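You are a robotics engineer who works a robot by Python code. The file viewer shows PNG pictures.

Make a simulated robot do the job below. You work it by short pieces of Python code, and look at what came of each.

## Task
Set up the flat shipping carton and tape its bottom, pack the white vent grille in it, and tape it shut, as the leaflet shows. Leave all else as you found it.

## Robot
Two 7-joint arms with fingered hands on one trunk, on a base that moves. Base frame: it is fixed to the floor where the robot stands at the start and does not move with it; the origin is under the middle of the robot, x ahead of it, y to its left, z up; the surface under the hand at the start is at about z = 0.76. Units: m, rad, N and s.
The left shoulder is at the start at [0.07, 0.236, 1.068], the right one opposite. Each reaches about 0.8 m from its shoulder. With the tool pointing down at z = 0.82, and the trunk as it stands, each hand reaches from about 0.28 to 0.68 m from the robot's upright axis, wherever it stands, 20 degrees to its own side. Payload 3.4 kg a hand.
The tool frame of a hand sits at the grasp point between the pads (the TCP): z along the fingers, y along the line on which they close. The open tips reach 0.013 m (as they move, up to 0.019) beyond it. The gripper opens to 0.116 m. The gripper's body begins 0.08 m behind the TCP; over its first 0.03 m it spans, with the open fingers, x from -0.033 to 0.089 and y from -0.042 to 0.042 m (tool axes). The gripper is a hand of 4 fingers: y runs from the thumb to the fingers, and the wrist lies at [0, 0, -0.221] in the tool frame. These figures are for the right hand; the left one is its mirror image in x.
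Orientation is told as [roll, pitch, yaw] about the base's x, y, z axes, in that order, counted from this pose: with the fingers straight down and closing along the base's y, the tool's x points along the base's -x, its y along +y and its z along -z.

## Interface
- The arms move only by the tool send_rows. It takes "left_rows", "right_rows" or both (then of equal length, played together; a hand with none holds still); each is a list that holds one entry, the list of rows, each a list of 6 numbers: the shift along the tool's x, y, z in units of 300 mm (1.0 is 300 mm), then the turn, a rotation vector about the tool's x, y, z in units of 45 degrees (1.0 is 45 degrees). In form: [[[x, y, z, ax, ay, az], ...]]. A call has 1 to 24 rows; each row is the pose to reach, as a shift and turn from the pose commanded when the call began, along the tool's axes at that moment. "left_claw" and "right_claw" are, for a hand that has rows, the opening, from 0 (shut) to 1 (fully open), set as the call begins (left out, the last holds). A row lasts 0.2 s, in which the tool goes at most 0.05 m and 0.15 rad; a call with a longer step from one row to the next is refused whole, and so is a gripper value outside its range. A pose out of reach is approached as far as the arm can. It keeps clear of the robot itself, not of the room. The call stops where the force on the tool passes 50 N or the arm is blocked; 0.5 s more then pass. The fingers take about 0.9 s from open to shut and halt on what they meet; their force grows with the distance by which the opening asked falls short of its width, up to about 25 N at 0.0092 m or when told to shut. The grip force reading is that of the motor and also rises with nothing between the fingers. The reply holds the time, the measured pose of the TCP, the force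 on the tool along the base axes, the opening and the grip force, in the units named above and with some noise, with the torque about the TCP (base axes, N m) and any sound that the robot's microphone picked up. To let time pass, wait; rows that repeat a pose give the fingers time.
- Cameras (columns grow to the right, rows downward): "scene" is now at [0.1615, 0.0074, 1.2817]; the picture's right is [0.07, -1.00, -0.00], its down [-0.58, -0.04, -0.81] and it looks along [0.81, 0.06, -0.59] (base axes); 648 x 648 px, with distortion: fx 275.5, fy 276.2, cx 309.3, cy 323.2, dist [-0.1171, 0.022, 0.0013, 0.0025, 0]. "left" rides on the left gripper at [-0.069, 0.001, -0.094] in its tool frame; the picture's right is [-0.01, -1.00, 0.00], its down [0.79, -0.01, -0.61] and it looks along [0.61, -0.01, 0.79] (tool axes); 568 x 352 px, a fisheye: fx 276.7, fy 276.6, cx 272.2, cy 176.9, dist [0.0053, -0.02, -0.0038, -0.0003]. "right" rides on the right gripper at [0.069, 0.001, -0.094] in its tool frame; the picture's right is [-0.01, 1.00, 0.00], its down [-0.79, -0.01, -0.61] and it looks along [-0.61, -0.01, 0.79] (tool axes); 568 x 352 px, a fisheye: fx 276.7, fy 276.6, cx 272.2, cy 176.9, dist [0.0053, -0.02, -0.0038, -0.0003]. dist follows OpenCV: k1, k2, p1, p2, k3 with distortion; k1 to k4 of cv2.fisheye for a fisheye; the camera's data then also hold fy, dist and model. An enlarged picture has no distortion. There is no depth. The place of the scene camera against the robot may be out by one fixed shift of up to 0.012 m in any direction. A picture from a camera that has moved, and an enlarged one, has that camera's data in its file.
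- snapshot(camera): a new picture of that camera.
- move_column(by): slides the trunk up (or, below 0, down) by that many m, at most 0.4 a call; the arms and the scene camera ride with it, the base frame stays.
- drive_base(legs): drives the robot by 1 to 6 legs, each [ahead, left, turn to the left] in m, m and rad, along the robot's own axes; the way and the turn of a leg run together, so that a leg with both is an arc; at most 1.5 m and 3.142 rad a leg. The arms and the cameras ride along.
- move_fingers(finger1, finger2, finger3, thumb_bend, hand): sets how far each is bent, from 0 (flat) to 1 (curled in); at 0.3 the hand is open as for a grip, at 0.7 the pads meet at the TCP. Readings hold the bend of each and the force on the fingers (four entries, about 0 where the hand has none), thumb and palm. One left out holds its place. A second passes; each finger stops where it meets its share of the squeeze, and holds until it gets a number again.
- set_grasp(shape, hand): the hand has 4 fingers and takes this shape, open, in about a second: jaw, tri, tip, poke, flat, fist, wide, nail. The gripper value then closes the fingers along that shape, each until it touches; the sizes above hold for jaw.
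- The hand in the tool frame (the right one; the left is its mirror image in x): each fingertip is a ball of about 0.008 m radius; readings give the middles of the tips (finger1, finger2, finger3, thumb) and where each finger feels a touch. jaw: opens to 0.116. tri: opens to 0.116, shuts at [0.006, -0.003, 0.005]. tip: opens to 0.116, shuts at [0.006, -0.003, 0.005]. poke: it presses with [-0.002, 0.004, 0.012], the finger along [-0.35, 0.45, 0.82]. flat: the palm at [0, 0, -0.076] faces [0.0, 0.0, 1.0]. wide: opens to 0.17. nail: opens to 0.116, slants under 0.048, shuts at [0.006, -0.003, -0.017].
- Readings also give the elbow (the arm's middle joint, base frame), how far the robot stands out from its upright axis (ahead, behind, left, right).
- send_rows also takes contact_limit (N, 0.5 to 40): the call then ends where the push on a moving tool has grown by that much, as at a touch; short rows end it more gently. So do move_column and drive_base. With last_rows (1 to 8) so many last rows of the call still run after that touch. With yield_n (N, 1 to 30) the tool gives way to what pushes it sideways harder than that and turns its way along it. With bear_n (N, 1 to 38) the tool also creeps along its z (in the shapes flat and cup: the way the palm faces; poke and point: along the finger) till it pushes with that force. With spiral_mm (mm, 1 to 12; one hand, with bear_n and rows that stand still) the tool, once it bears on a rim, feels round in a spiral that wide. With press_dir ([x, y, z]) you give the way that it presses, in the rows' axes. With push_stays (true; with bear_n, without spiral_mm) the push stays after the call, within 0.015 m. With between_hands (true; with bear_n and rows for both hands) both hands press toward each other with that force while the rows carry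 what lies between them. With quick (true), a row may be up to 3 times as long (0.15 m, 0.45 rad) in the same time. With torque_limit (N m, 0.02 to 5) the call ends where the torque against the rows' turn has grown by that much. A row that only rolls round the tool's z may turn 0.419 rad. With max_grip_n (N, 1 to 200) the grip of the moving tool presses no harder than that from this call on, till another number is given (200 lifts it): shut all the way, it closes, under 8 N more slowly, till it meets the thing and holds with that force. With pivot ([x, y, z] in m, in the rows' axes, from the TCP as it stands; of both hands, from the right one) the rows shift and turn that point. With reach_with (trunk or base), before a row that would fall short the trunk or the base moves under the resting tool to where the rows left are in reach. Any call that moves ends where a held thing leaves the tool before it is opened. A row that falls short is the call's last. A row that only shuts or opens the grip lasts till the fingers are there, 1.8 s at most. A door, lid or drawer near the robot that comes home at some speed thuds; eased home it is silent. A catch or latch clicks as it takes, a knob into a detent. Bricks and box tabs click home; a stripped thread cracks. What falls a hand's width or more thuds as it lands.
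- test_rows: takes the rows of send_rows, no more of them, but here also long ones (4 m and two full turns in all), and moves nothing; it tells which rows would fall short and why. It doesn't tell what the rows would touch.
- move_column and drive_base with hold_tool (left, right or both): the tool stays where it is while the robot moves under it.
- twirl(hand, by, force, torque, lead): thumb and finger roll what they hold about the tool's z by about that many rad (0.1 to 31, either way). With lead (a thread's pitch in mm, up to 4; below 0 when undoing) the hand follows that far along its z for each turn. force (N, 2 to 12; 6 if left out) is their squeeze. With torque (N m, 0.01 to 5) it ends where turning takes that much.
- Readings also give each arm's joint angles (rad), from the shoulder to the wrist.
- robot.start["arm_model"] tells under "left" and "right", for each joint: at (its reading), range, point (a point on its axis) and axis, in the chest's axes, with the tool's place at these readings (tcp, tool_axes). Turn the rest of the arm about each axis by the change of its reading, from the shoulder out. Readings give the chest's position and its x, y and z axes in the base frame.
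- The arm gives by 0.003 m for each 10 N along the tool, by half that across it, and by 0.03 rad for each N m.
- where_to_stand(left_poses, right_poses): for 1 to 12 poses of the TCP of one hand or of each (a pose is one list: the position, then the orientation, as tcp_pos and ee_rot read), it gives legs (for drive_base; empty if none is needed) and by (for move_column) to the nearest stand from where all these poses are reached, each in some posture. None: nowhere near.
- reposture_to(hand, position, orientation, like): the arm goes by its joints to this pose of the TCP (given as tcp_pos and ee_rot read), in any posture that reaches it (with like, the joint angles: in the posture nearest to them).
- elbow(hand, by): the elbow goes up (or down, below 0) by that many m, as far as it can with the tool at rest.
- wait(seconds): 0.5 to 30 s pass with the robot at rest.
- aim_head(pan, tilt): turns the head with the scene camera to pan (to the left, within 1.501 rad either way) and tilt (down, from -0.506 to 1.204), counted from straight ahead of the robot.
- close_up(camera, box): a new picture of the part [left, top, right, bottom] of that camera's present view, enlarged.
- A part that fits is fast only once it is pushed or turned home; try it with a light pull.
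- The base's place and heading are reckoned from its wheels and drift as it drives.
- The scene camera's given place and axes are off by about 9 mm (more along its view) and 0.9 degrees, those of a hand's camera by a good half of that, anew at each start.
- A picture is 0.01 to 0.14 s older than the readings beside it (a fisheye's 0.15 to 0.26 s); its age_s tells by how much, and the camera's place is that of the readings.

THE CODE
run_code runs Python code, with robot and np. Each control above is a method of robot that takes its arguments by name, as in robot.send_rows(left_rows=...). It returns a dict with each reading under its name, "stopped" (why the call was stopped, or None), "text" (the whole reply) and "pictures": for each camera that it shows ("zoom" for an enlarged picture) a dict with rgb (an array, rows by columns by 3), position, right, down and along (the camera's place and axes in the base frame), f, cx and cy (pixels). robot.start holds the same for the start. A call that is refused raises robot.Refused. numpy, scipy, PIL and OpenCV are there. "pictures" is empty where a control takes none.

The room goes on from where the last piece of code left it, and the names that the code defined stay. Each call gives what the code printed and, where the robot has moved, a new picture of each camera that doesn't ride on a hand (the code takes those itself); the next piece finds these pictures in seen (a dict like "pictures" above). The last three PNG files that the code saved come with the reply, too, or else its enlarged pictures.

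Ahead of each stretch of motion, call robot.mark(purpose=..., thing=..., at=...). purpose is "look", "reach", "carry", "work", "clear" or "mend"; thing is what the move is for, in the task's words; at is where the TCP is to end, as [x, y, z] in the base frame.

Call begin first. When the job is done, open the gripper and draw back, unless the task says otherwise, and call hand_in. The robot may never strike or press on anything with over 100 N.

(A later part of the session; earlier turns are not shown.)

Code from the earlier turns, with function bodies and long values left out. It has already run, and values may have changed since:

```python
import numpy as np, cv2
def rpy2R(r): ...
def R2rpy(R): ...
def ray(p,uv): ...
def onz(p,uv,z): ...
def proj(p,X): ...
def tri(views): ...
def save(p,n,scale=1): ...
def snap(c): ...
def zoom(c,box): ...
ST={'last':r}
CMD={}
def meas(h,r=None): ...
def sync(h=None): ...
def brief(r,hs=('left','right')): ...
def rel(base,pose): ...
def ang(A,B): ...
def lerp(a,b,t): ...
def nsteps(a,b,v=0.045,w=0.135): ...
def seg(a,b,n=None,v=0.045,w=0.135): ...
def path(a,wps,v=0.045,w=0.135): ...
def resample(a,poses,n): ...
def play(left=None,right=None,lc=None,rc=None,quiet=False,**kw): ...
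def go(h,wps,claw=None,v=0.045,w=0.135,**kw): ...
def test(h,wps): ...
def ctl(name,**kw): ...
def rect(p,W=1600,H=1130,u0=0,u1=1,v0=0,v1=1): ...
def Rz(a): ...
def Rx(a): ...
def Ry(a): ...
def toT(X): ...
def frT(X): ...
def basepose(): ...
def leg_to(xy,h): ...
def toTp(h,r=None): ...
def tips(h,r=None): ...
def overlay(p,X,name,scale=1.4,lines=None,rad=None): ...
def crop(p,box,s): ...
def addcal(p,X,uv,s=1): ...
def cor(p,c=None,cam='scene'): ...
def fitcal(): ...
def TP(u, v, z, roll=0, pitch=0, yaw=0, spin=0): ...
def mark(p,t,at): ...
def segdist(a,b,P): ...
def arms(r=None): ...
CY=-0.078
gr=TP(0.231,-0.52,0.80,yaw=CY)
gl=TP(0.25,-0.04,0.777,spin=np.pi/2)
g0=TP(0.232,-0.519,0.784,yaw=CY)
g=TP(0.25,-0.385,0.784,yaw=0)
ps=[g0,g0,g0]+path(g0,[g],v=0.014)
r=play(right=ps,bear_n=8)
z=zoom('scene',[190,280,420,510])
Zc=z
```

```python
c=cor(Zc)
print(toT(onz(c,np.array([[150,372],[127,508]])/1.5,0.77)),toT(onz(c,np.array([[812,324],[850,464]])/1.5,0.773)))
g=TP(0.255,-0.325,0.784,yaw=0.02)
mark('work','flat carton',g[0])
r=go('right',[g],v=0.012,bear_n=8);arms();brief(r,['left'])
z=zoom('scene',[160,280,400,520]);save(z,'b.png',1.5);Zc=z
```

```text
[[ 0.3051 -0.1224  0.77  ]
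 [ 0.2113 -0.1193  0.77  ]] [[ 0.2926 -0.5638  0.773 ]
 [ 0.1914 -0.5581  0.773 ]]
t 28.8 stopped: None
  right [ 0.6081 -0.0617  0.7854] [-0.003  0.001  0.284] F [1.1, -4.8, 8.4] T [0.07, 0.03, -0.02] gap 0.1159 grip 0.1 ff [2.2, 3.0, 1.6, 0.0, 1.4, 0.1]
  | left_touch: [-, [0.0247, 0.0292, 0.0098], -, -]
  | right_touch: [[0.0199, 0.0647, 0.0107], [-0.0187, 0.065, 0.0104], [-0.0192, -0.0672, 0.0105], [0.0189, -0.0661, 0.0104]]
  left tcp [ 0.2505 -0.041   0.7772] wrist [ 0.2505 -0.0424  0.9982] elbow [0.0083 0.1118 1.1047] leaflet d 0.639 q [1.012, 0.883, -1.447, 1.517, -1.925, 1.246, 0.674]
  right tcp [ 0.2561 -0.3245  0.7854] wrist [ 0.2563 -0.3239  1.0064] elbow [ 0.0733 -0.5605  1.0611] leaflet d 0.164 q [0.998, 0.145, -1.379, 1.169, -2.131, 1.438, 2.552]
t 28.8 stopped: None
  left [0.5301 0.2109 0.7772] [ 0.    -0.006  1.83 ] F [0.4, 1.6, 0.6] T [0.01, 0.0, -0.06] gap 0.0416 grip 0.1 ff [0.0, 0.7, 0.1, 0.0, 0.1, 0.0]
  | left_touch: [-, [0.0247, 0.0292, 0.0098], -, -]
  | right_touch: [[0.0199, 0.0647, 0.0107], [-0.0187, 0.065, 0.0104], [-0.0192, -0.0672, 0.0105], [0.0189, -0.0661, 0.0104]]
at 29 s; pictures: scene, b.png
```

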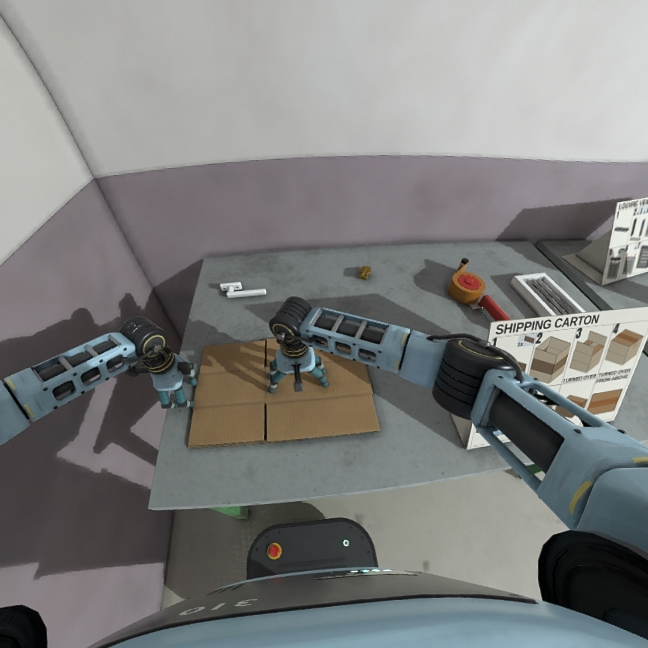

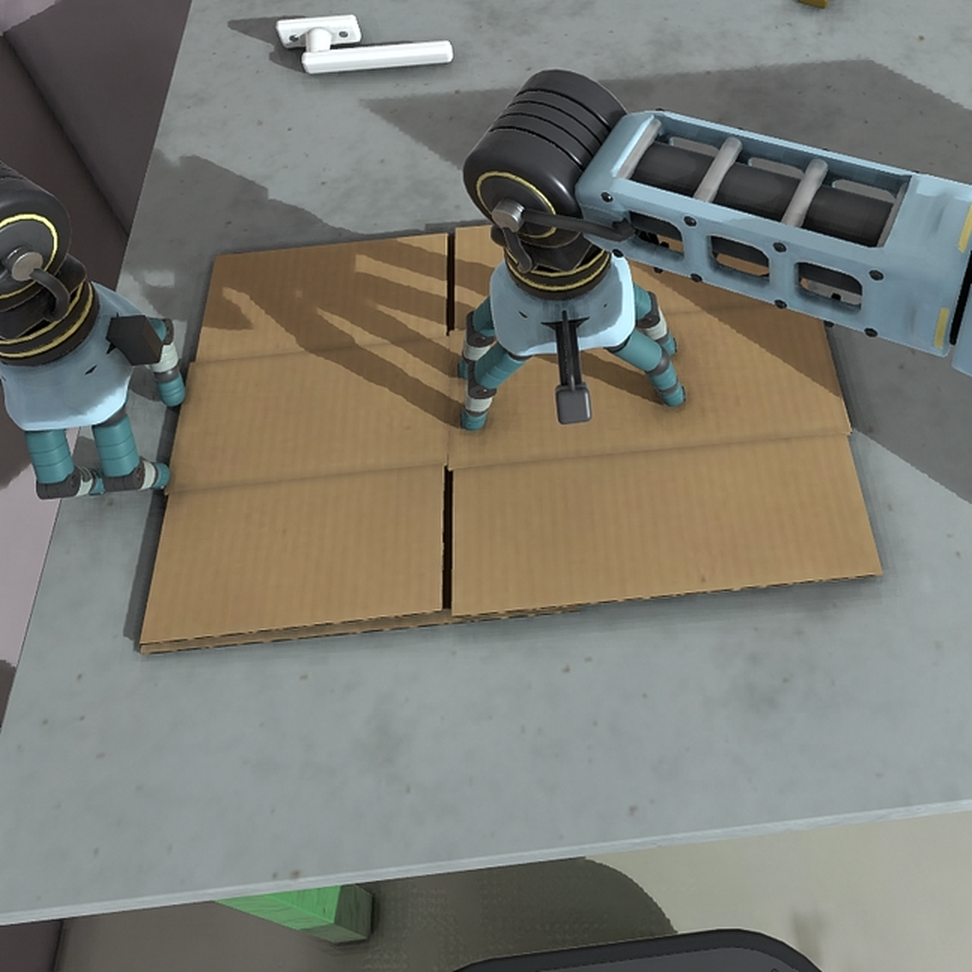

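```python
c=cor(Zc)
print(toT(onz(c,np.array([[191,362],[164,492]])/1.5,0.77)),toT(onz(c,np.array([[823,322],[851,432]])/1.5,0.773)), toT(onz(c,np.array([[141,652],[881,574]])/1.5,0.77)))
mark('reach','flat carton',frT([0.26,-0.51,0.78]))
r=play(right=path(CMD['right'],[TP(0.256,-0.335,0.81,yaw=0.02),TP(0.258,-0.49,0.83,roll=0.07)]),left=[TP(0.252,-0.041,0.7755,spin=np.pi/2)])
r=ctl('set_grasp',shape='wide',hand='right');print(r['right_fingertips'],r['right_bend'])
r=ctl('move_fingers',finger3=0.68,thumb_bend=0.68,hand='right');print(r['right_fingertips'],r['right_bend']);arms()
save(snap('right'),'a.png',1.6)
z=zoom('scene',[300,280,450,430]);overlay(cor(z),tips('right'),'b.png',1.2,rad=0.008)
```

```text
[[ 0.303  -0.0659  0.77  ]
 [ 0.2094 -0.0645  0.77  ]] [[ 0.2857 -0.5064  0.773 ]
 [ 0.2018 -0.5048  0.773 ]] [[ 0.1137 -0.0689  0.77  ]
 [ 0.112  -0.5003  0.77  ]]
t 31.1 stopped: None
  left [0.5322 0.2106 0.7755] [ 0.    -0.006  1.83 ] F [0.2, 0.1, -0.1] T [-0.01, 0.02, -0.01] gap 0.0417 grip 0.0 ff [0.1, 0.5, 0.0, 0.0, 0.1, 0.0]
  right [ 0.6517 -0.2205  0.8273] [0.063 0.    0.26 ] F [-0.7, 1.1, 0.1] T [0.04, -0.02, -0.03] gap 0.1157 grip 0.0 ff [0.0, 0.0, 0.0, 0.1, 0.0, 0.1]
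  | left_touch: [-, [0.0251, 0.0286, 0.0084], -, -]
[[0.0192, 0.0927, -0.0136], [-0.0185, 0.0939, -0.0126], [-0.0194, -0.0941, -0.0135], [0.0196, -0.0939, -0.0133]] [0.0, 0.0, 0.0, 0.01]
[[0.0193, 0.0946, -0.0135], [-0.0185, 0.0939, -0.0126], [-0.0197, -0.0469, 0.0104], [0.0191, -0.0115, 0.0045]] [0.0, 0.0, 0.43, 0.68]
  left tcp [ 0.2525 -0.0419  0.7755] wrist [ 0.2525 -0.0432  0.9965] elbow [0.01   0.1109 1.1051] leaflet d 0.638 q [1.012, 0.874, -1.447, 1.506, -1.923, 1.246, 0.672]
  right tcp [ 0.2572 -0.4905  0.8263] wrist [ 0.2573 -0.5045  1.0469] elbow [ 0.0295 -0.7075  1.0839] leaflet d 0.090 q [0.96, 0.7, -1.241, 1.585, -1.984, 1.443, 2.389]
at 33 s; pictures: scene, a.png, b.png
```

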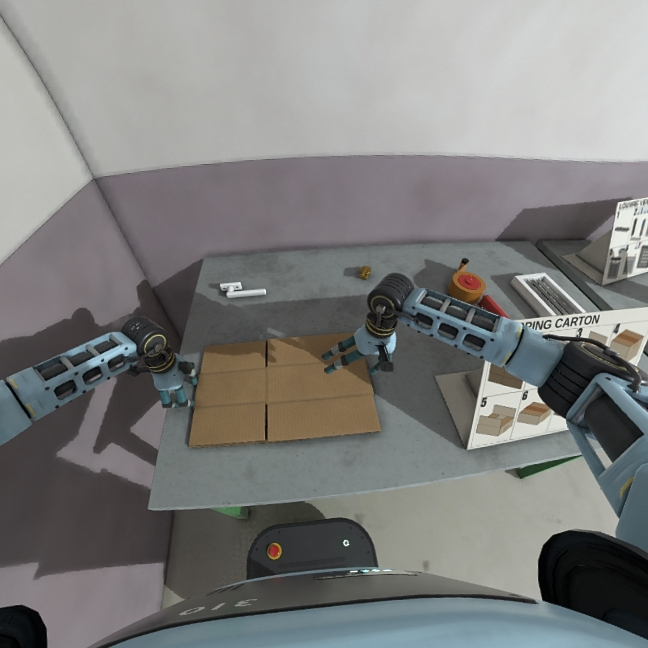

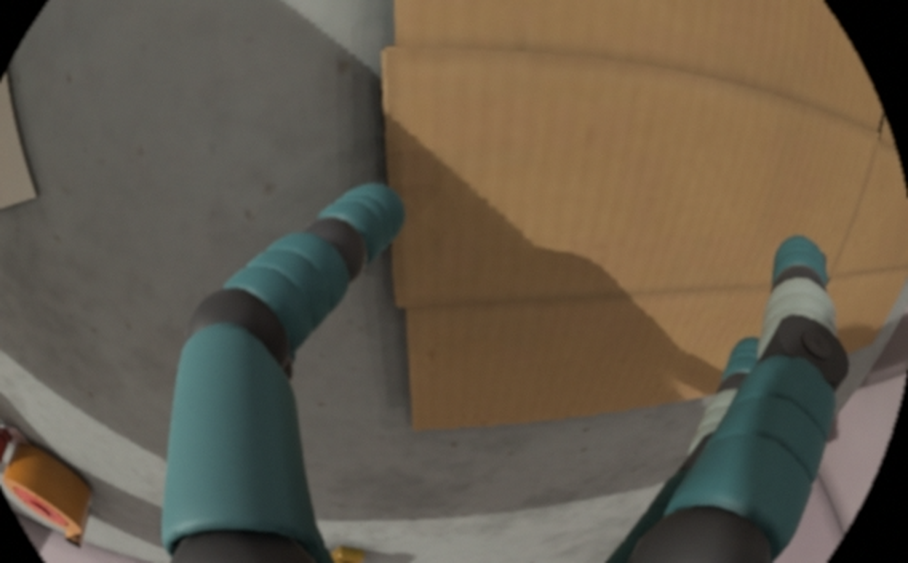

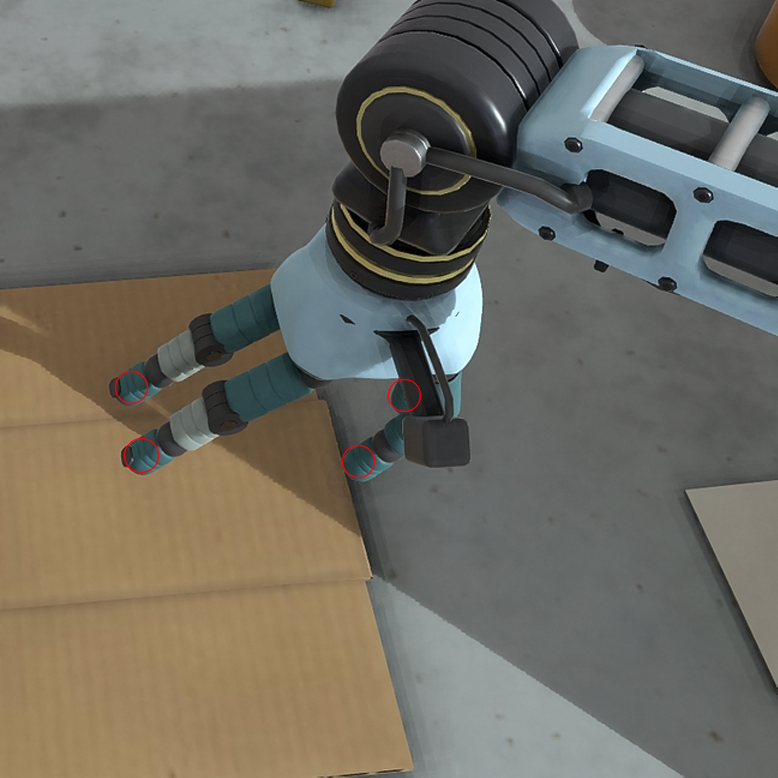

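```python
p=snap('right');print(toT(onz(p,np.array([[384,50],[396,305]])/1.6,0.775)))
r=ctl('move_fingers',finger3=0.68,hand='right');print(r['right_fingertips'],r['right_bend'])
def pose_at(P,loc,**kw):
    # pose that puts the tool point loc at table-frame point P
    p,R=TP(*P,**kw);return p-R@np.array(loc),R
TIPO=[0,-0.0112,0.0047]
g=pose_at([0.252,-0.521,0.771],TIPO,roll=0.12)
print(toT(g[0]))
if abs(r['right_bend'][2]-0.68)<0.03:
    g1=pose_at([0.252,-0.521,0.80],TIPO,roll=0.12)
    r=go('right',[g1,(g[0],g[1],0.012)]);arms();print(toT(tips('right')))
    save(snap('right'),'a.png',1.6)
```

```text
[[ 0.2061 -0.5018  0.775 ]
 [ 0.31   -0.5033  0.775 ]]
[[0.0193, 0.0946, -0.0135], [-0.0185, 0.0939, -0.0126], [-0.0189, -0.0139, 0.0058], [0.0193, -0.0113, 0.0052]] [0.0, 0.0, 0.65, 0.68]
[ 0.252  -0.5104  0.777 ]
at 34 s; pictures: scene
```

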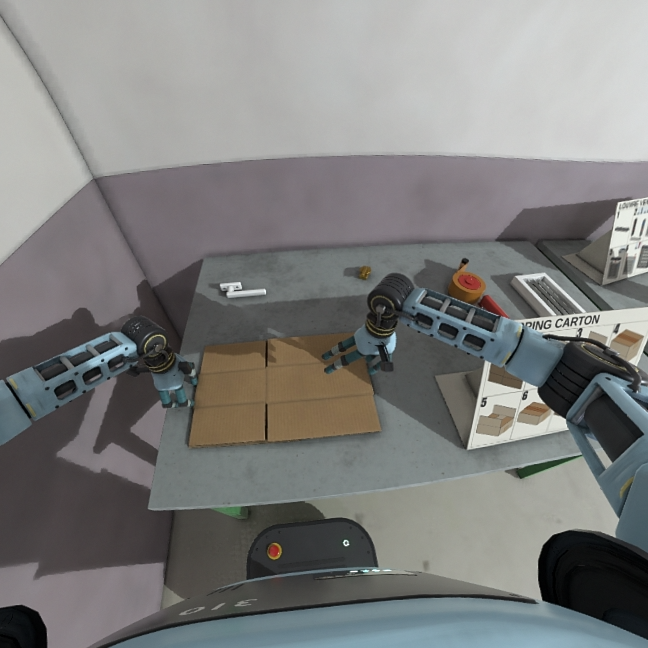

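```python
TIPO=[0,-0.0125,0.0055]
g1=pose_at([0.254,-0.521,0.785],TIPO,roll=0.12)
g=pose_at([0.254,-0.521,0.768],TIPO,roll=0.12)
r=go('right',[g1],v=0.03,quiet=True)
r=go('right',[g],v=0.005,contact_limit=2.5);arms();tt=toT(tips('right'));print(tt)
zt=tt[2:,2].mean()+0.001
mark('work','flat carton',frT([0.254,-0.495,0.778]))
r=go('right',[pose_at([0.254,-0.495,zt],TIPO,roll=0.12)],v=0.005,contact_limit=6);brief(r,['left']);print(toT(tips('right')))
save(snap('right'),'a.png',1.6)
```

```text
t 36.9 stopped: stopped in row 4 (right hand): the force on the tool changed by as much as was asked; the commanded pose now lies on the row's line, as far along as the tool got
  right [ 0.6525 -0.2403  0.7753] [ 0.115 -0.002  0.26 ] F [0.5, -0.3, 0.4] T [0.01, 0.03, -0.02] gap 0.0912 grip 0.5 ff [0.0, 0.0, 0.0, 0.0, 0.8, 0.1]
  | left_touch: [-, [0.0248, 0.0285, 0.0082], -, -]
  | right_touch: [-, -, -, [0.02, -0.0118, 0.0135]]
  left tcp [ 0.2524 -0.0418  0.7755] wrist [ 0.2524 -0.0432  0.9965] elbow [0.01   0.1109 1.1051] leaflet d 0.638 q [1.012, 0.874, -1.447, 1.506, -1.923, 1.246, 0.672]
  right tcp [ 0.2533 -0.5085  0.7753] wrist [ 0.2529 -0.5339  0.9948] elbow [ 0.0153 -0.7152  1.0712] leaflet d 0.071 q [0.866, 0.73, -1.244, 1.504, -1.986, 1.293, 2.286]
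[[ 0.2339 -0.4161  0.7995]
 [ 0.2717 -0.4167  0.7986]
 [ 0.2724 -0.519   0.7687]
 [ 0.234  -0.5192  0.7688]]
t 38.5 stopped: stopped in row 5 (right hand): the force on the tool changed by as much as was asked; the commanded pose now lies on the row's line, as far along as the tool got
  right [ 0.6504 -0.2324  0.7766] [ 0.112 -0.003  0.261] F [2.2, -8.6, -1.1] T [-0.03, 0.0, 0.03] gap 0.0863 grip 4.8 ff [0.0, 0.0, 3.5, 0.0, 5.5, 0.0]
  | left_touch: [-, [0.0223, 0.0316, 0.0098], [0.0244, -0.0278, 0.0088], -]
  | right_touch: [-, -, [-0.0189, -0.0015, 0.0029], [0.0191, -0.0009, 0.0031]]
t 38.5 stopped: stopped in row 5 (right hand): the force on the tool changed by as much as was asked; the commanded pose now lies on the row's line, as far along as the tool got
  left [0.5295 0.2129 0.7756] [ 0.001 -0.012  1.829] F [-1.7, 6.9, 2.1] T [0.02, 0.04, -0.2] gap 0.0421 grip 0.1 ff [0.1, 7.6, 0.7, 0.0, 0.1, 0.0]
  | left_touch: [-, [0.0223, 0.0316, 0.0098], [0.0244, -0.0278, 0.0088], -]
  | right_touch: [-, -, [-0.0189, -0.0015, 0.0029], [0.0191, -0.0009, 0.0031]]
[[ 0.2337 -0.4079  0.8005]
 [ 0.2715 -0.4084  0.7997]
 [ 0.2725 -0.5071  0.7731]
 [ 0.2336 -0.5067  0.7722]]
at 39 s; pictures: scene, a.png
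```

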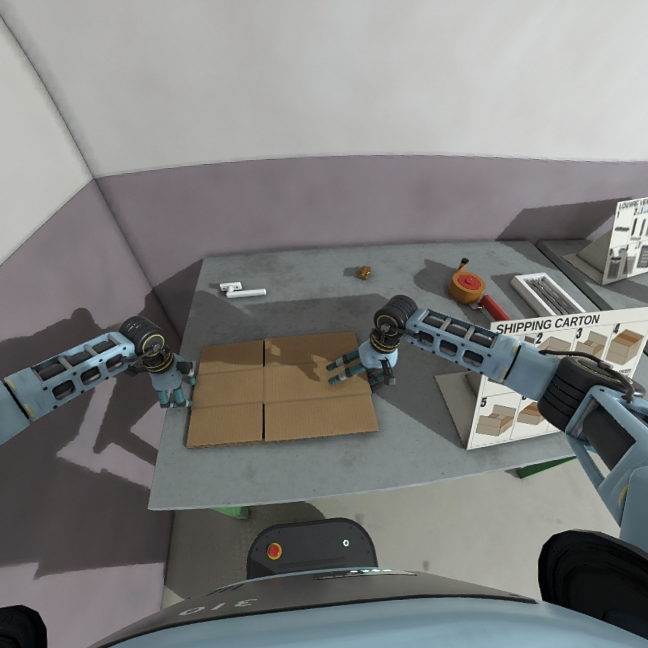

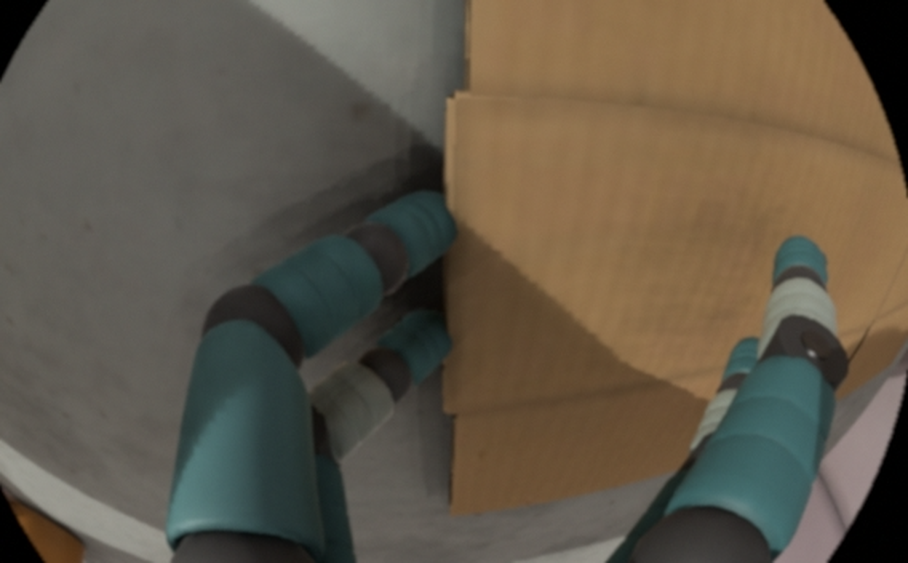

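```python
W=0.18;L=0.259
p,R=CMD['right'];t0=toT(p+R@np.array(TIPO));print(t0)
ths=np.radians(np.linspace(4,32,11))[1:]
ps=[pose_at([0.254,t0[1]+W*(np.cos(np.radians(4))-np.cos(t))+0.008*(i+1)/10,t0[2]+W*(np.sin(t)-np.sin(np.radians(4)))],TIPO,roll=0.12+0.013*(i+1)) for i,t in enumerate(ths)]
mark('work','flat carton',ps[-1][0])
r=play(right=ps,bear_n=5,press_dir=[0,1,0]);brief(r,['left']);arms();print(toT(tips('right')))
save(snap('right'),'a.png',1.6)
z=zoom('scene',[140,250,420,530]);save(z,'b.png',1.3);Zc=z
```

```text
[ 0.2533 -0.5122  0.7697]
t 41.2 stopped: None
  right [ 0.6499 -0.2258  0.8554] [ 0.253 -0.001  0.26 ] F [2.0, -5.5, 0.7] T [0.0, 0.01, 0.02] gap 0.0842 grip 2.7 ff [0.0, 0.0, 3.0, 0.1, 3.6, 0.0]
  | left_touch: [-, [0.0232, 0.0316, 0.01], [0.0243, -0.0294, 0.0088], -]
  | right_touch: [-, -, [-0.019, 0.001, 0.005], [0.0191, 0.0015, 0.004]]
t 41.2 stopped: None
  left [0.5303 0.2142 0.7762] [-0.001 -0.012  1.829] F [-2.3, 7.5, 2.7] T [0.0, 0.0, -0.16] gap 0.042 grip 0.0 ff [0.0, 6.6, 2.1, 0.0, 0.0, 0.1]
  | left_touch: [-, [0.0232, 0.0316, 0.01], [0.0243, -0.0294, 0.0088], -]
  | right_touch: [-, -, [-0.019, 0.001, 0.005], [0.0191, 0.0015, 0.004]]
  left tcp [ 0.2516 -0.0379  0.7762] wrist [ 0.2514 -0.0406  0.9972] elbow [0.0079 0.111  1.1035] leaflet d 0.641 q [1.012, 0.883, -1.447, 1.506, -1.923, 1.246, 0.663]
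  right tcp [ 0.2545 -0.4939  0.8554] wrist [ 0.2543 -0.5492  1.0694] elbow [ 0.0088 -0.7301  1.0915] leaflet d 0.080 q [0.916, 0.815, -1.124, 1.651, -1.817, 1.377, 2.292]
[[ 0.2351 -0.4057  0.8921]
 [ 0.2729 -0.4061  0.8911]
 [ 0.2733 -0.4989  0.8521]
 [ 0.2358 -0.4975  0.8538]]
at 41 s; pictures: scene, a.png, b.png
```

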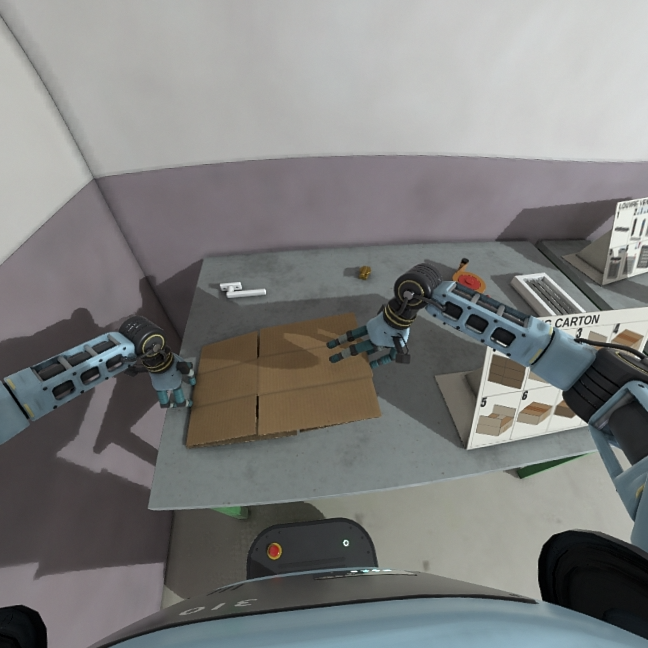

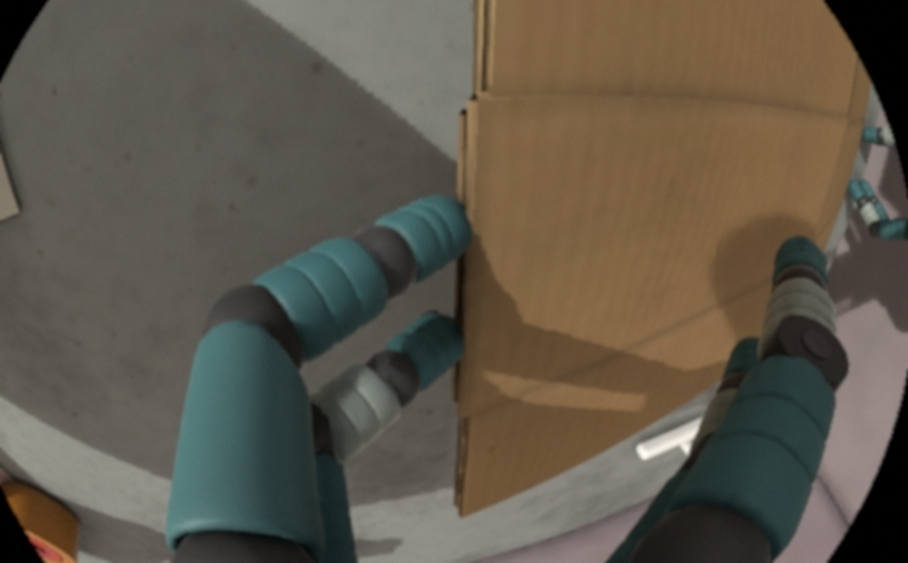

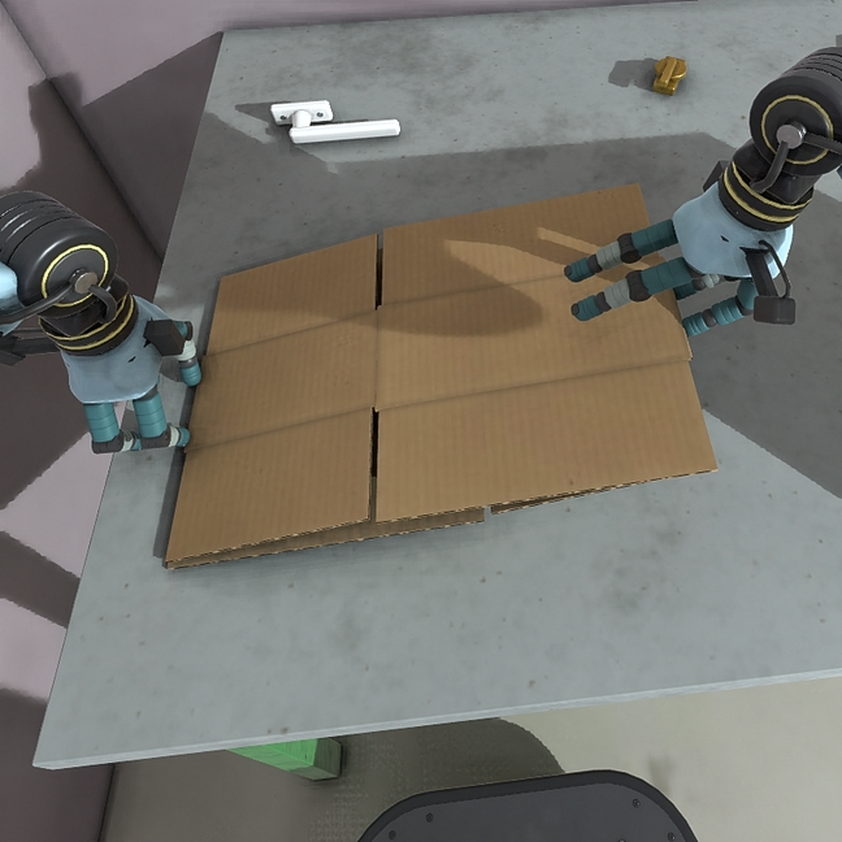

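```python
def diag(th):
    x=L+W*np.cos(th);y=W*np.sin(th);return np.hypot(x,y),np.arctan2(y,x)
p,R=CMD['right'];t0=toT(p+R@np.array(TIPO));print(t0)
LE=np.array([-0.063,0.766])
d0=np.hypot(t0[1]-LE[0],t0[2]-LE[1]);a0=np.arctan2(t0[2]-LE[1],LE[0]-t0[1]);print(d0,np.degrees(a0))
DOFF=d0-diag(np.radians(12))[0]-0.002
LOUT=[-0.019,0,0.004]  # outer fingertips of the left hand
pL,RL=CMD['left'];l0=toT(pL+RL@np.array(LOUT));print(l0,DOFF)
def rp(thd,shift=0,roll=0.25,da=1.5):
    D,a=diag(np.radians(thd));a=max(a+np.radians(da),a0);D+=DOFF
    return pose_at([0.254,LE[0]-shift-D*np.cos(a),LE[1]+D*np.sin(a)],TIPO,roll=roll)
def lp(shift=0,roll=0): return pose_at([l0[0],l0[1]-shift,l0[2]],LOUT,roll=roll,spin=np.pi/2)
ths=np.linspace(18,55,10)
pr=[rp(t,roll=0.25) for t in ths]
pl=[lp(0,-0.06*max(0,(t-35)/20)) for t in ths]
mark('work','flat carton',pr[-1][0])
r=play(left=pl,right=pr,contact_limit=15);arms();print(toT(tips('right')))
save(snap('right'),'a.png',1.4)
z=zoom('scene',[140,250,420,530]);save(z,'b.png',1.2);Zc=z
```

```text
[ 0.2545 -0.5046  0.8469]
0.44893740333877075 10.38759884589251
[ 0.252  -0.022   0.7715] 0.010264204833962067
t 43.3 stopped: stopped in row 5 (right hand): the held thing left the tool; the commanded pose is now the measured one
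  left [0.5315 0.2126 0.7769] [-0.001 -0.006  1.833] F [-0.1, -0.1, 0.1] T [0.0, 0.02, 0.0] gap 0.0419 grip 0.1 ff [0.0, 0.0, 0.0, 0.1, 0.0, 0.1]
  right [ 0.6446 -0.207   0.8746] [0.259 0.003 0.261] F [-1.1, 0.0, -0.2] T [-0.01, -0.02, -0.03] gap 0.0926 grip 0.0 ff [0.1, 0.1, 0.0, 0.1, 0.0, 0.0]
  left tcp [ 0.2523 -0.0398  0.7769] wrist [ 0.2521 -0.0411  0.9979] elbow [0.0079 0.111  1.1035] leaflet d 0.640 q [1.012, 0.88, -1.445, 1.508, -1.922, 1.246, 0.668]
  right tcp [ 0.2542 -0.4743  0.8746] wrist [ 0.255  -0.5309  1.0882] elbow [ 0.019  -0.7262  1.0936] leaflet d 0.092 q [0.948, 0.782, -1.117, 1.679, -1.813, 1.419, 2.347]
[[ 0.2348 -0.3864  0.9119]
 [ 0.2726 -0.3867  0.9108]
 [ 0.2737 -0.4896  0.8624]
 [ 0.2349 -0.4847  0.8668]]
at 43 s; pictures: scene, a.png, b.png
```

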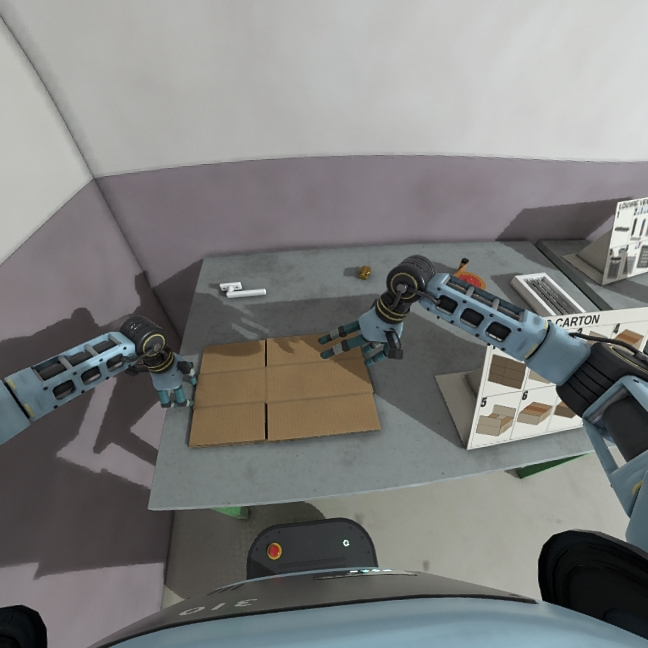

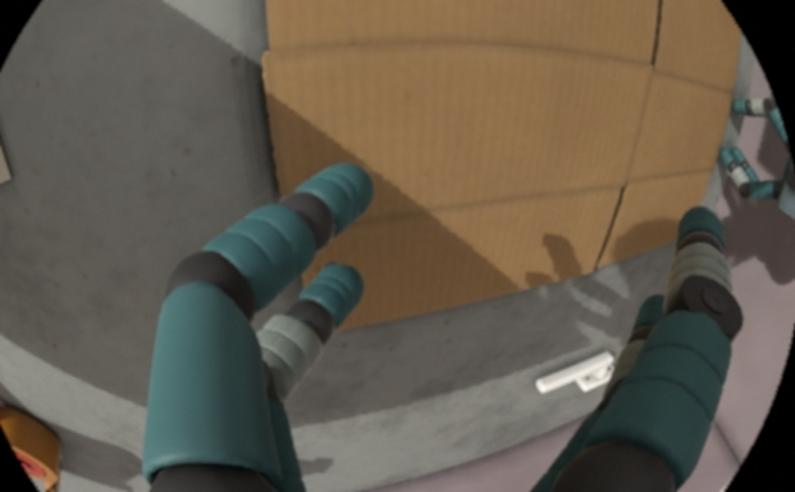

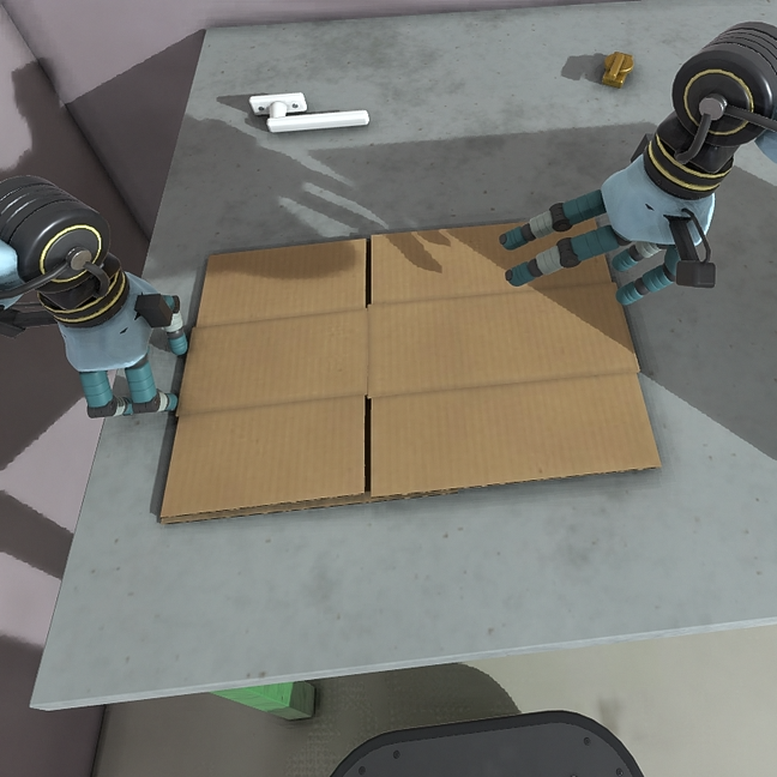

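```python
print(r['right_fingertips'],r['right_bend'])
mark('mend','flat carton',frT([0.254,-0.51,0.777]))
TIPO=np.array(r['right_fingertips'])[2:].mean(0)*[0,1,1];print(TIPO)
g0=pose_at([0.254,-0.520,0.83],TIPO,roll=0.1)
g1=pose_at([0.254,-0.521,0.785],TIPO,roll=0.05)
r=play(right=path(CMD['right'],[g0,g1],v=0.03),left=[TP(0.256,-0.040,0.7752,spin=np.pi/2,yaw=0.015)])
print(r['right_fingertips'],r['right_bend'])
save(snap('right'),'a.png',1.4)
```

```text
[[0.0193, 0.0946, -0.0135], [-0.0185, 0.0939, -0.0126], [-0.0195, -0.0179, 0.0078], [0.0193, -0.012, 0.0049]] [0.0, 0.0, 0.62, 0.68]
[-0.     -0.0149  0.0063]
t 44.7 stopped: None
  left [0.5338 0.2127 0.7746] [ 0.002 -0.007  1.839] F [-0.1, -0.6, -0.6] T [-0.04, 0.03, 0.0] gap 0.0421 grip 0.1 ff [0.1, 0.0, 0.0, 0.0, 0.0, 0.0]
  right [ 0.6526 -0.2384  0.7938] [0.048 0.003 0.26 ] F [-0.7, -0.4, -0.5] T [0.0, 0.0, -0.02] gap 0.0918 grip 0.2 ff [0.1, 0.1, 0.0, 0.0, 0.0, 0.0]
[[0.0193, 0.0946, -0.0135], [-0.0185, 0.0939, -0.0126], [-0.0195, -0.0179, 0.0078], [0.0194, -0.0117, 0.005]] [0.0, 0.0, 0.62, 0.68]
at 45 s; pictures: scene, a.png
```

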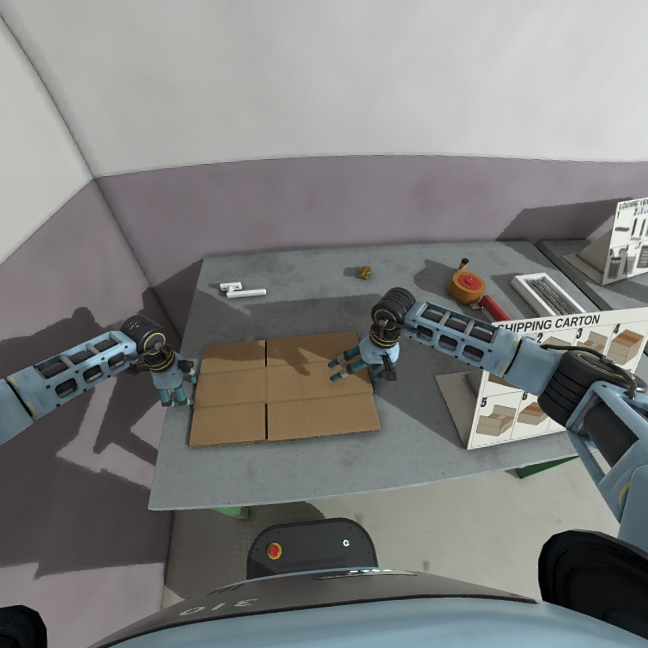

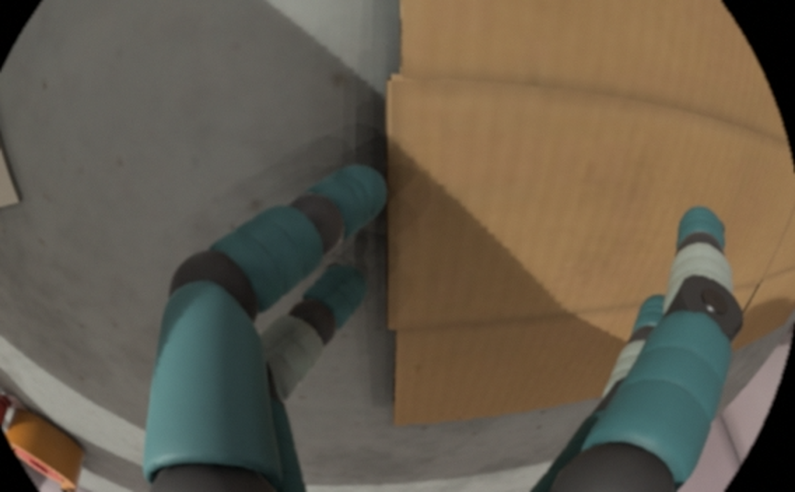

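```python
r=ctl('move_fingers',finger3=0.6,thumb_bend=0.6,hand='right');print(r['right_fingertips'],r['right_bend'])
TIPO=np.array(r['right_fingertips'])[2:].mean(0)*[0,1,1];print(TIPO)
r=go('right',[pose_at([0.254,-0.519,0.7695],TIPO,roll=0.05)],v=0.008);print(toT(tips('right')))
mark('work','flat carton',frT([0.254,-0.495,0.778]))
r=go('right',[pose_at([0.254,-0.495,0.7695],TIPO,roll=0.05)],v=0.005,contact_limit=6);brief(r,['left']);print(toT(tips('right')),r['right_fingertips'],r['right_bend'])
save(snap('right'),'a.png',1.4)
```

```text
[[0.0193, 0.0946, -0.0135], [-0.0185, 0.0939, -0.0126], [-0.0194, -0.0221, 0.0054], [0.0187, -0.0219, 0.0045]] [0.0, 0.0, 0.6, 0.61]
[-0.     -0.022   0.0049]
t 46.8 stopped: None
  right [ 0.6495 -0.2274  0.7768] [0.048 0.001 0.26 ] F [-0.2, 0.0, 0.0] T [-0.02, -0.01, 0.02] gap 0.1027 grip 0.0 ff [0.0, 0.0, 0.0, 0.1, 0.1, 0.0]
[[ 0.2343 -0.4015  0.7948]
 [ 0.2721 -0.4021  0.7939]
 [ 0.2731 -0.5171  0.7703]
 [ 0.235  -0.517   0.7713]]
t 48.3 stopped: stopped in row 5 (right hand): the force on the tool changed by as much as was asked; the commanded pose now lies on the row's line, as far along as the tool got
  right [ 0.648  -0.2164  0.7756] [0.044 0.    0.26 ] F [2.2, -5.2, 0.8] T [-0.04, 0.03, 0.03] gap 0.1011 grip 2.3 ff [0.0, 0.0, 2.1, 0.0, 2.4, 0.0]
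  | left_touch: [-, [0.0233, 0.0302, 0.0096], [0.0239, -0.0291, 0.0079], -]
  | right_touch: [-, -, [-0.0189, -0.0148, 0.0037], [0.0194, -0.0151, 0.0037]]
t 48.3 stopped: stopped in row 5 (right hand): the force on the tool changed by as much as was asked; the commanded pose now lies on the row's line, as far along as the tool got
  left [0.5337 0.2167 0.7759] [ 0.001 -0.011  1.839] F [-1.9, 5.9, 2.8] T [0.02, 0.05, -0.1] gap 0.0418 grip 0.0 ff [0.1, 4.4, 2.1, 0.0, 0.0, 0.0]
  | left_touch: [-, [0.0233, 0.0302, 0.0096], [0.0239, -0.0291, 0.0079], -]
  | right_touch: [-, -, [-0.0189, -0.0148, 0.0037], [0.0194, -0.0151, 0.0037]]
[[ 0.2357 -0.3904  0.7932]
 [ 0.2735 -0.391   0.7923]
 [ 0.2742 -0.5046  0.7706]
 [ 0.2367 -0.5054  0.7712]] [[0.0193, 0.0946, -0.0135], [-0.0185, 0.0939, -0.0126], [-0.0191, -0.0205, 0.0041], [0.0184, -0.0213, 0.0035]] [0.0, 0.0, 0.61, 0.61]
at 48 s; pictures: scene, a.png
```

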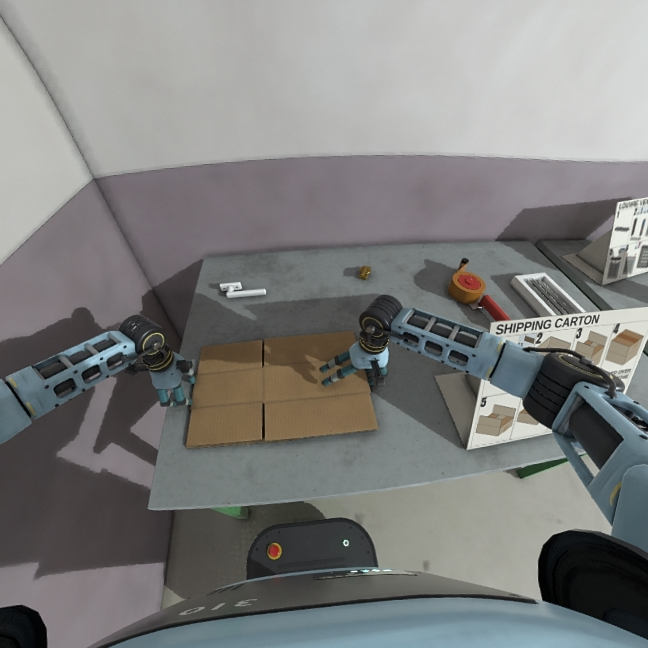

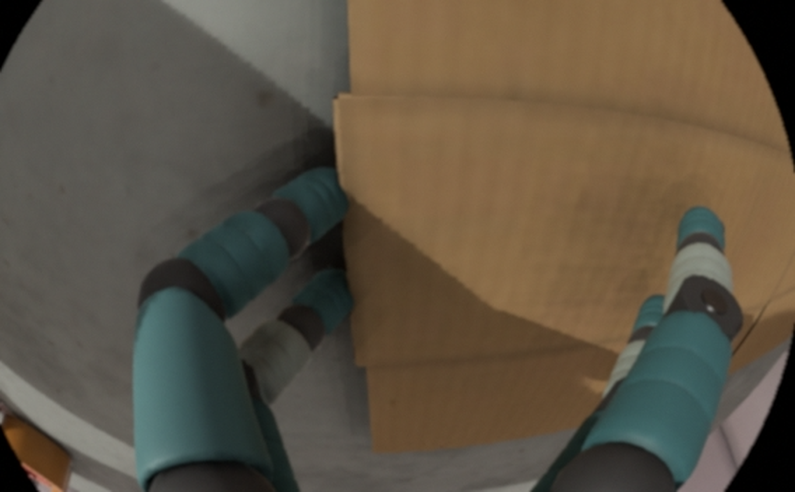

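```python
def rstate():
    r=ST['last'];tt=toT(tips('right'))[2:].mean(0)
    print('ball',tt,'dist',np.hypot(tt[1]-LE[0],tt[2]-LE[1]),'elev',np.degrees(np.arctan2(tt[2]-LE[1],LE[0]-tt[1])),r['right_fingertips'][2:],r['right_bend'])
LE=np.array([-0.059,0.767])
p,R=CMD['right'];t0=toT(p+R@np.array(TIPO));print(t0)
n=12
ps=[pose_at([0.255,t0[1]+0.003+0.008*((i+1)/n)**2,t0[2]+0.055*(i+1)/n],TIPO,roll=0.05+0.27*(i+1)/n) for i in range(n)]
mark('work','flat carton',ps[-1][0])
r=play(right=ps,bear_n=9,press_dir=[0,1,0]);brief(r,['left']);arms();rstate()
save(snap('right'),'a.png',1.4)
z=zoom('scene',[140,250,420,530]);save(z,'b.png',1.2);Zc=z
```

```text
[ 0.2551 -0.506   0.7697]
t 51.0 stopped: stopped in row 11 (right hand): the held thing left the tool; the commanded pose is now the measured one
  right [ 0.6466 -0.2132  0.8209] [ 0.26  -0.003  0.258] F [0.5, 0.1, 0.2] T [0.01, 0.01, -0.01] gap 0.103 grip 0.1 ff [0.0, 0.0, 0.0, 0.0, 0.0, 0.0]
  | left_touch: [-, [0.0257, 0.0291, 0.0087], -, -]
t 51.0 stopped: stopped in row 11 (right hand): the held thing left the tool; the commanded pose is now the measured one
  left [0.534  0.2152 0.776 ] [ 0.    -0.008  1.84 ] F [0.2, 1.5, 0.6] T [0.0, 0.05, -0.02] gap 0.0416 grip 0.1 ff [0.0, 0.8, 0.0, 0.0, 0.1, 0.0]
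  | left_touch: [-, [0.0257, 0.0291, 0.0087], -, -]
  left tcp [ 0.2554 -0.0379  0.776 ] wrist [ 0.2554 -0.0396  0.997 ] elbow [0.0097 0.1135 1.103 ] leaflet d 0.642 q [1.014, 0.869, -1.442, 1.482, -1.915, 1.248, 0.658]
  right tcp [ 0.2545 -0.4808  0.8209] wrist [ 0.2538 -0.5376  1.0345] elbow [ 0.0099 -0.7219  1.0785] leaflet d 0.075 q [0.864, 0.761, -1.143, 1.592, -1.871, 1.311, 2.279]
ball [ 0.2545 -0.5025  0.8106] dist 0.4455940645204825 elev 5.614344236320751 [[-0.0188, -0.024, 0.0052], [0.019, -0.0231, 0.0036]] [0.0, 0.0, 0.59, 0.59]
at 51 s; pictures: scene, a.png, b.png
```

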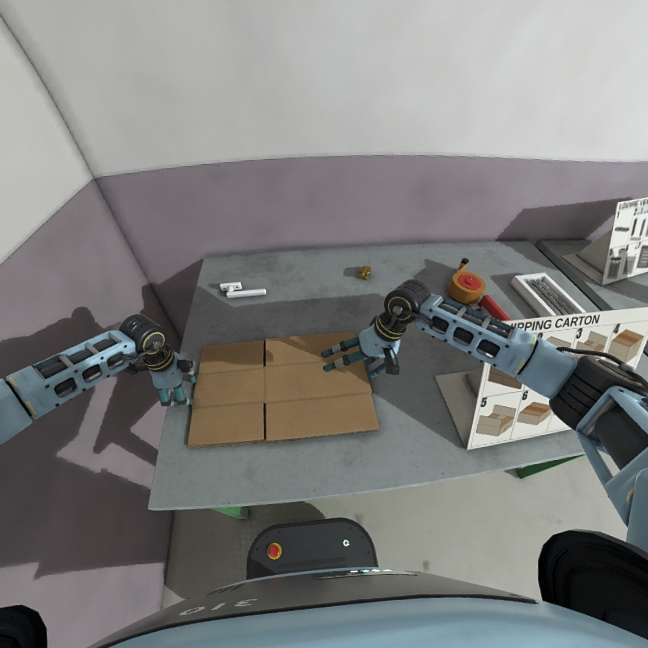

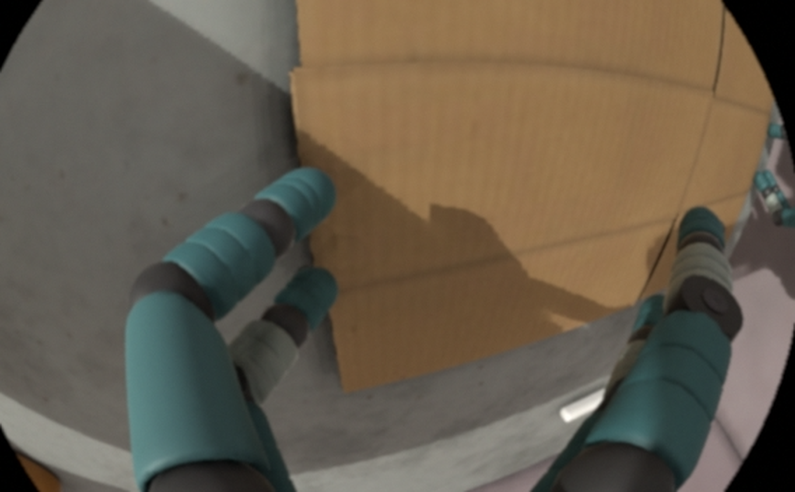

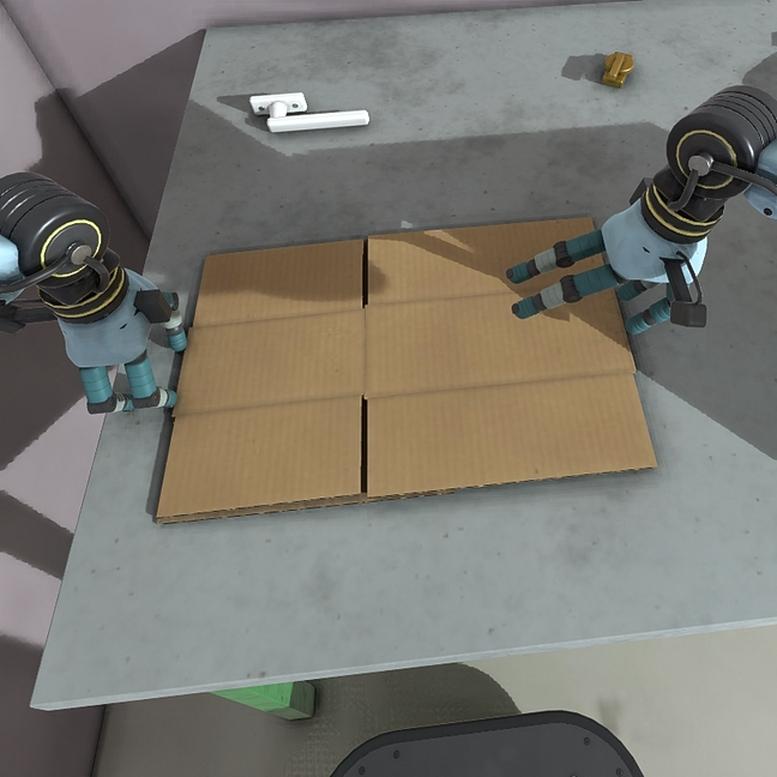

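```python
mark('mend','flat carton',frT([0.255,-0.447,0.777]))
r=ctl('move_fingers',finger3=0.3,thumb_bend=0.3,hand='right');print(r['right_fingertips'],r['right_bend'])
TIPO=np.array(r['right_fingertips'])[2:].mean(0)*[0,1,1];print(TIPO)
g1=pose_at([0.255,-0.516,0.785],TIPO,roll=0.05)
g2=pose_at([0.255,-0.513,0.7695],TIPO,roll=0.05)
r=go('right',[g1,(g2[0],g2[1],0.008)],v=0.025,max_grip_n=12);print(toT(tips('right')),r['right_fingertips'],r['right_bend'])
save(snap('right'),'a.png',1.4)
```

```text
[[0.0193, 0.0946, -0.0135], [-0.0185, 0.0939, -0.0126], [-0.0195, -0.0554, 0.006], [0.019, -0.0667, 0.0042]] [0.0, 0.0, 0.37, 0.28]
[-0.     -0.061   0.0051]
t 53.7 stopped: None
  right [ 0.6389 -0.1848  0.7769] [ 0.046 -0.003  0.256] F [-1.0, -0.4, 0.4] T [0.0, 0.0, -0.02] gap 0.1458 grip 0.1 ff [0.1, 0.1, 0.0, 0.0, 0.1, 0.0]
[[ 0.2353 -0.3575  0.7947]
 [ 0.2731 -0.3582  0.7939]
 [ 0.2725 -0.5174  0.7686]
 [ 0.2352 -0.5178  0.7696]] [[0.0193, 0.0946, -0.0135], [-0.0185, 0.0939, -0.0126], [-0.0183, -0.0663, 0.0053], [0.019, -0.0667, 0.0042]] [0.0, 0.0, 0.3, 0.27]
at 54 s; pictures: scene, a.png
```

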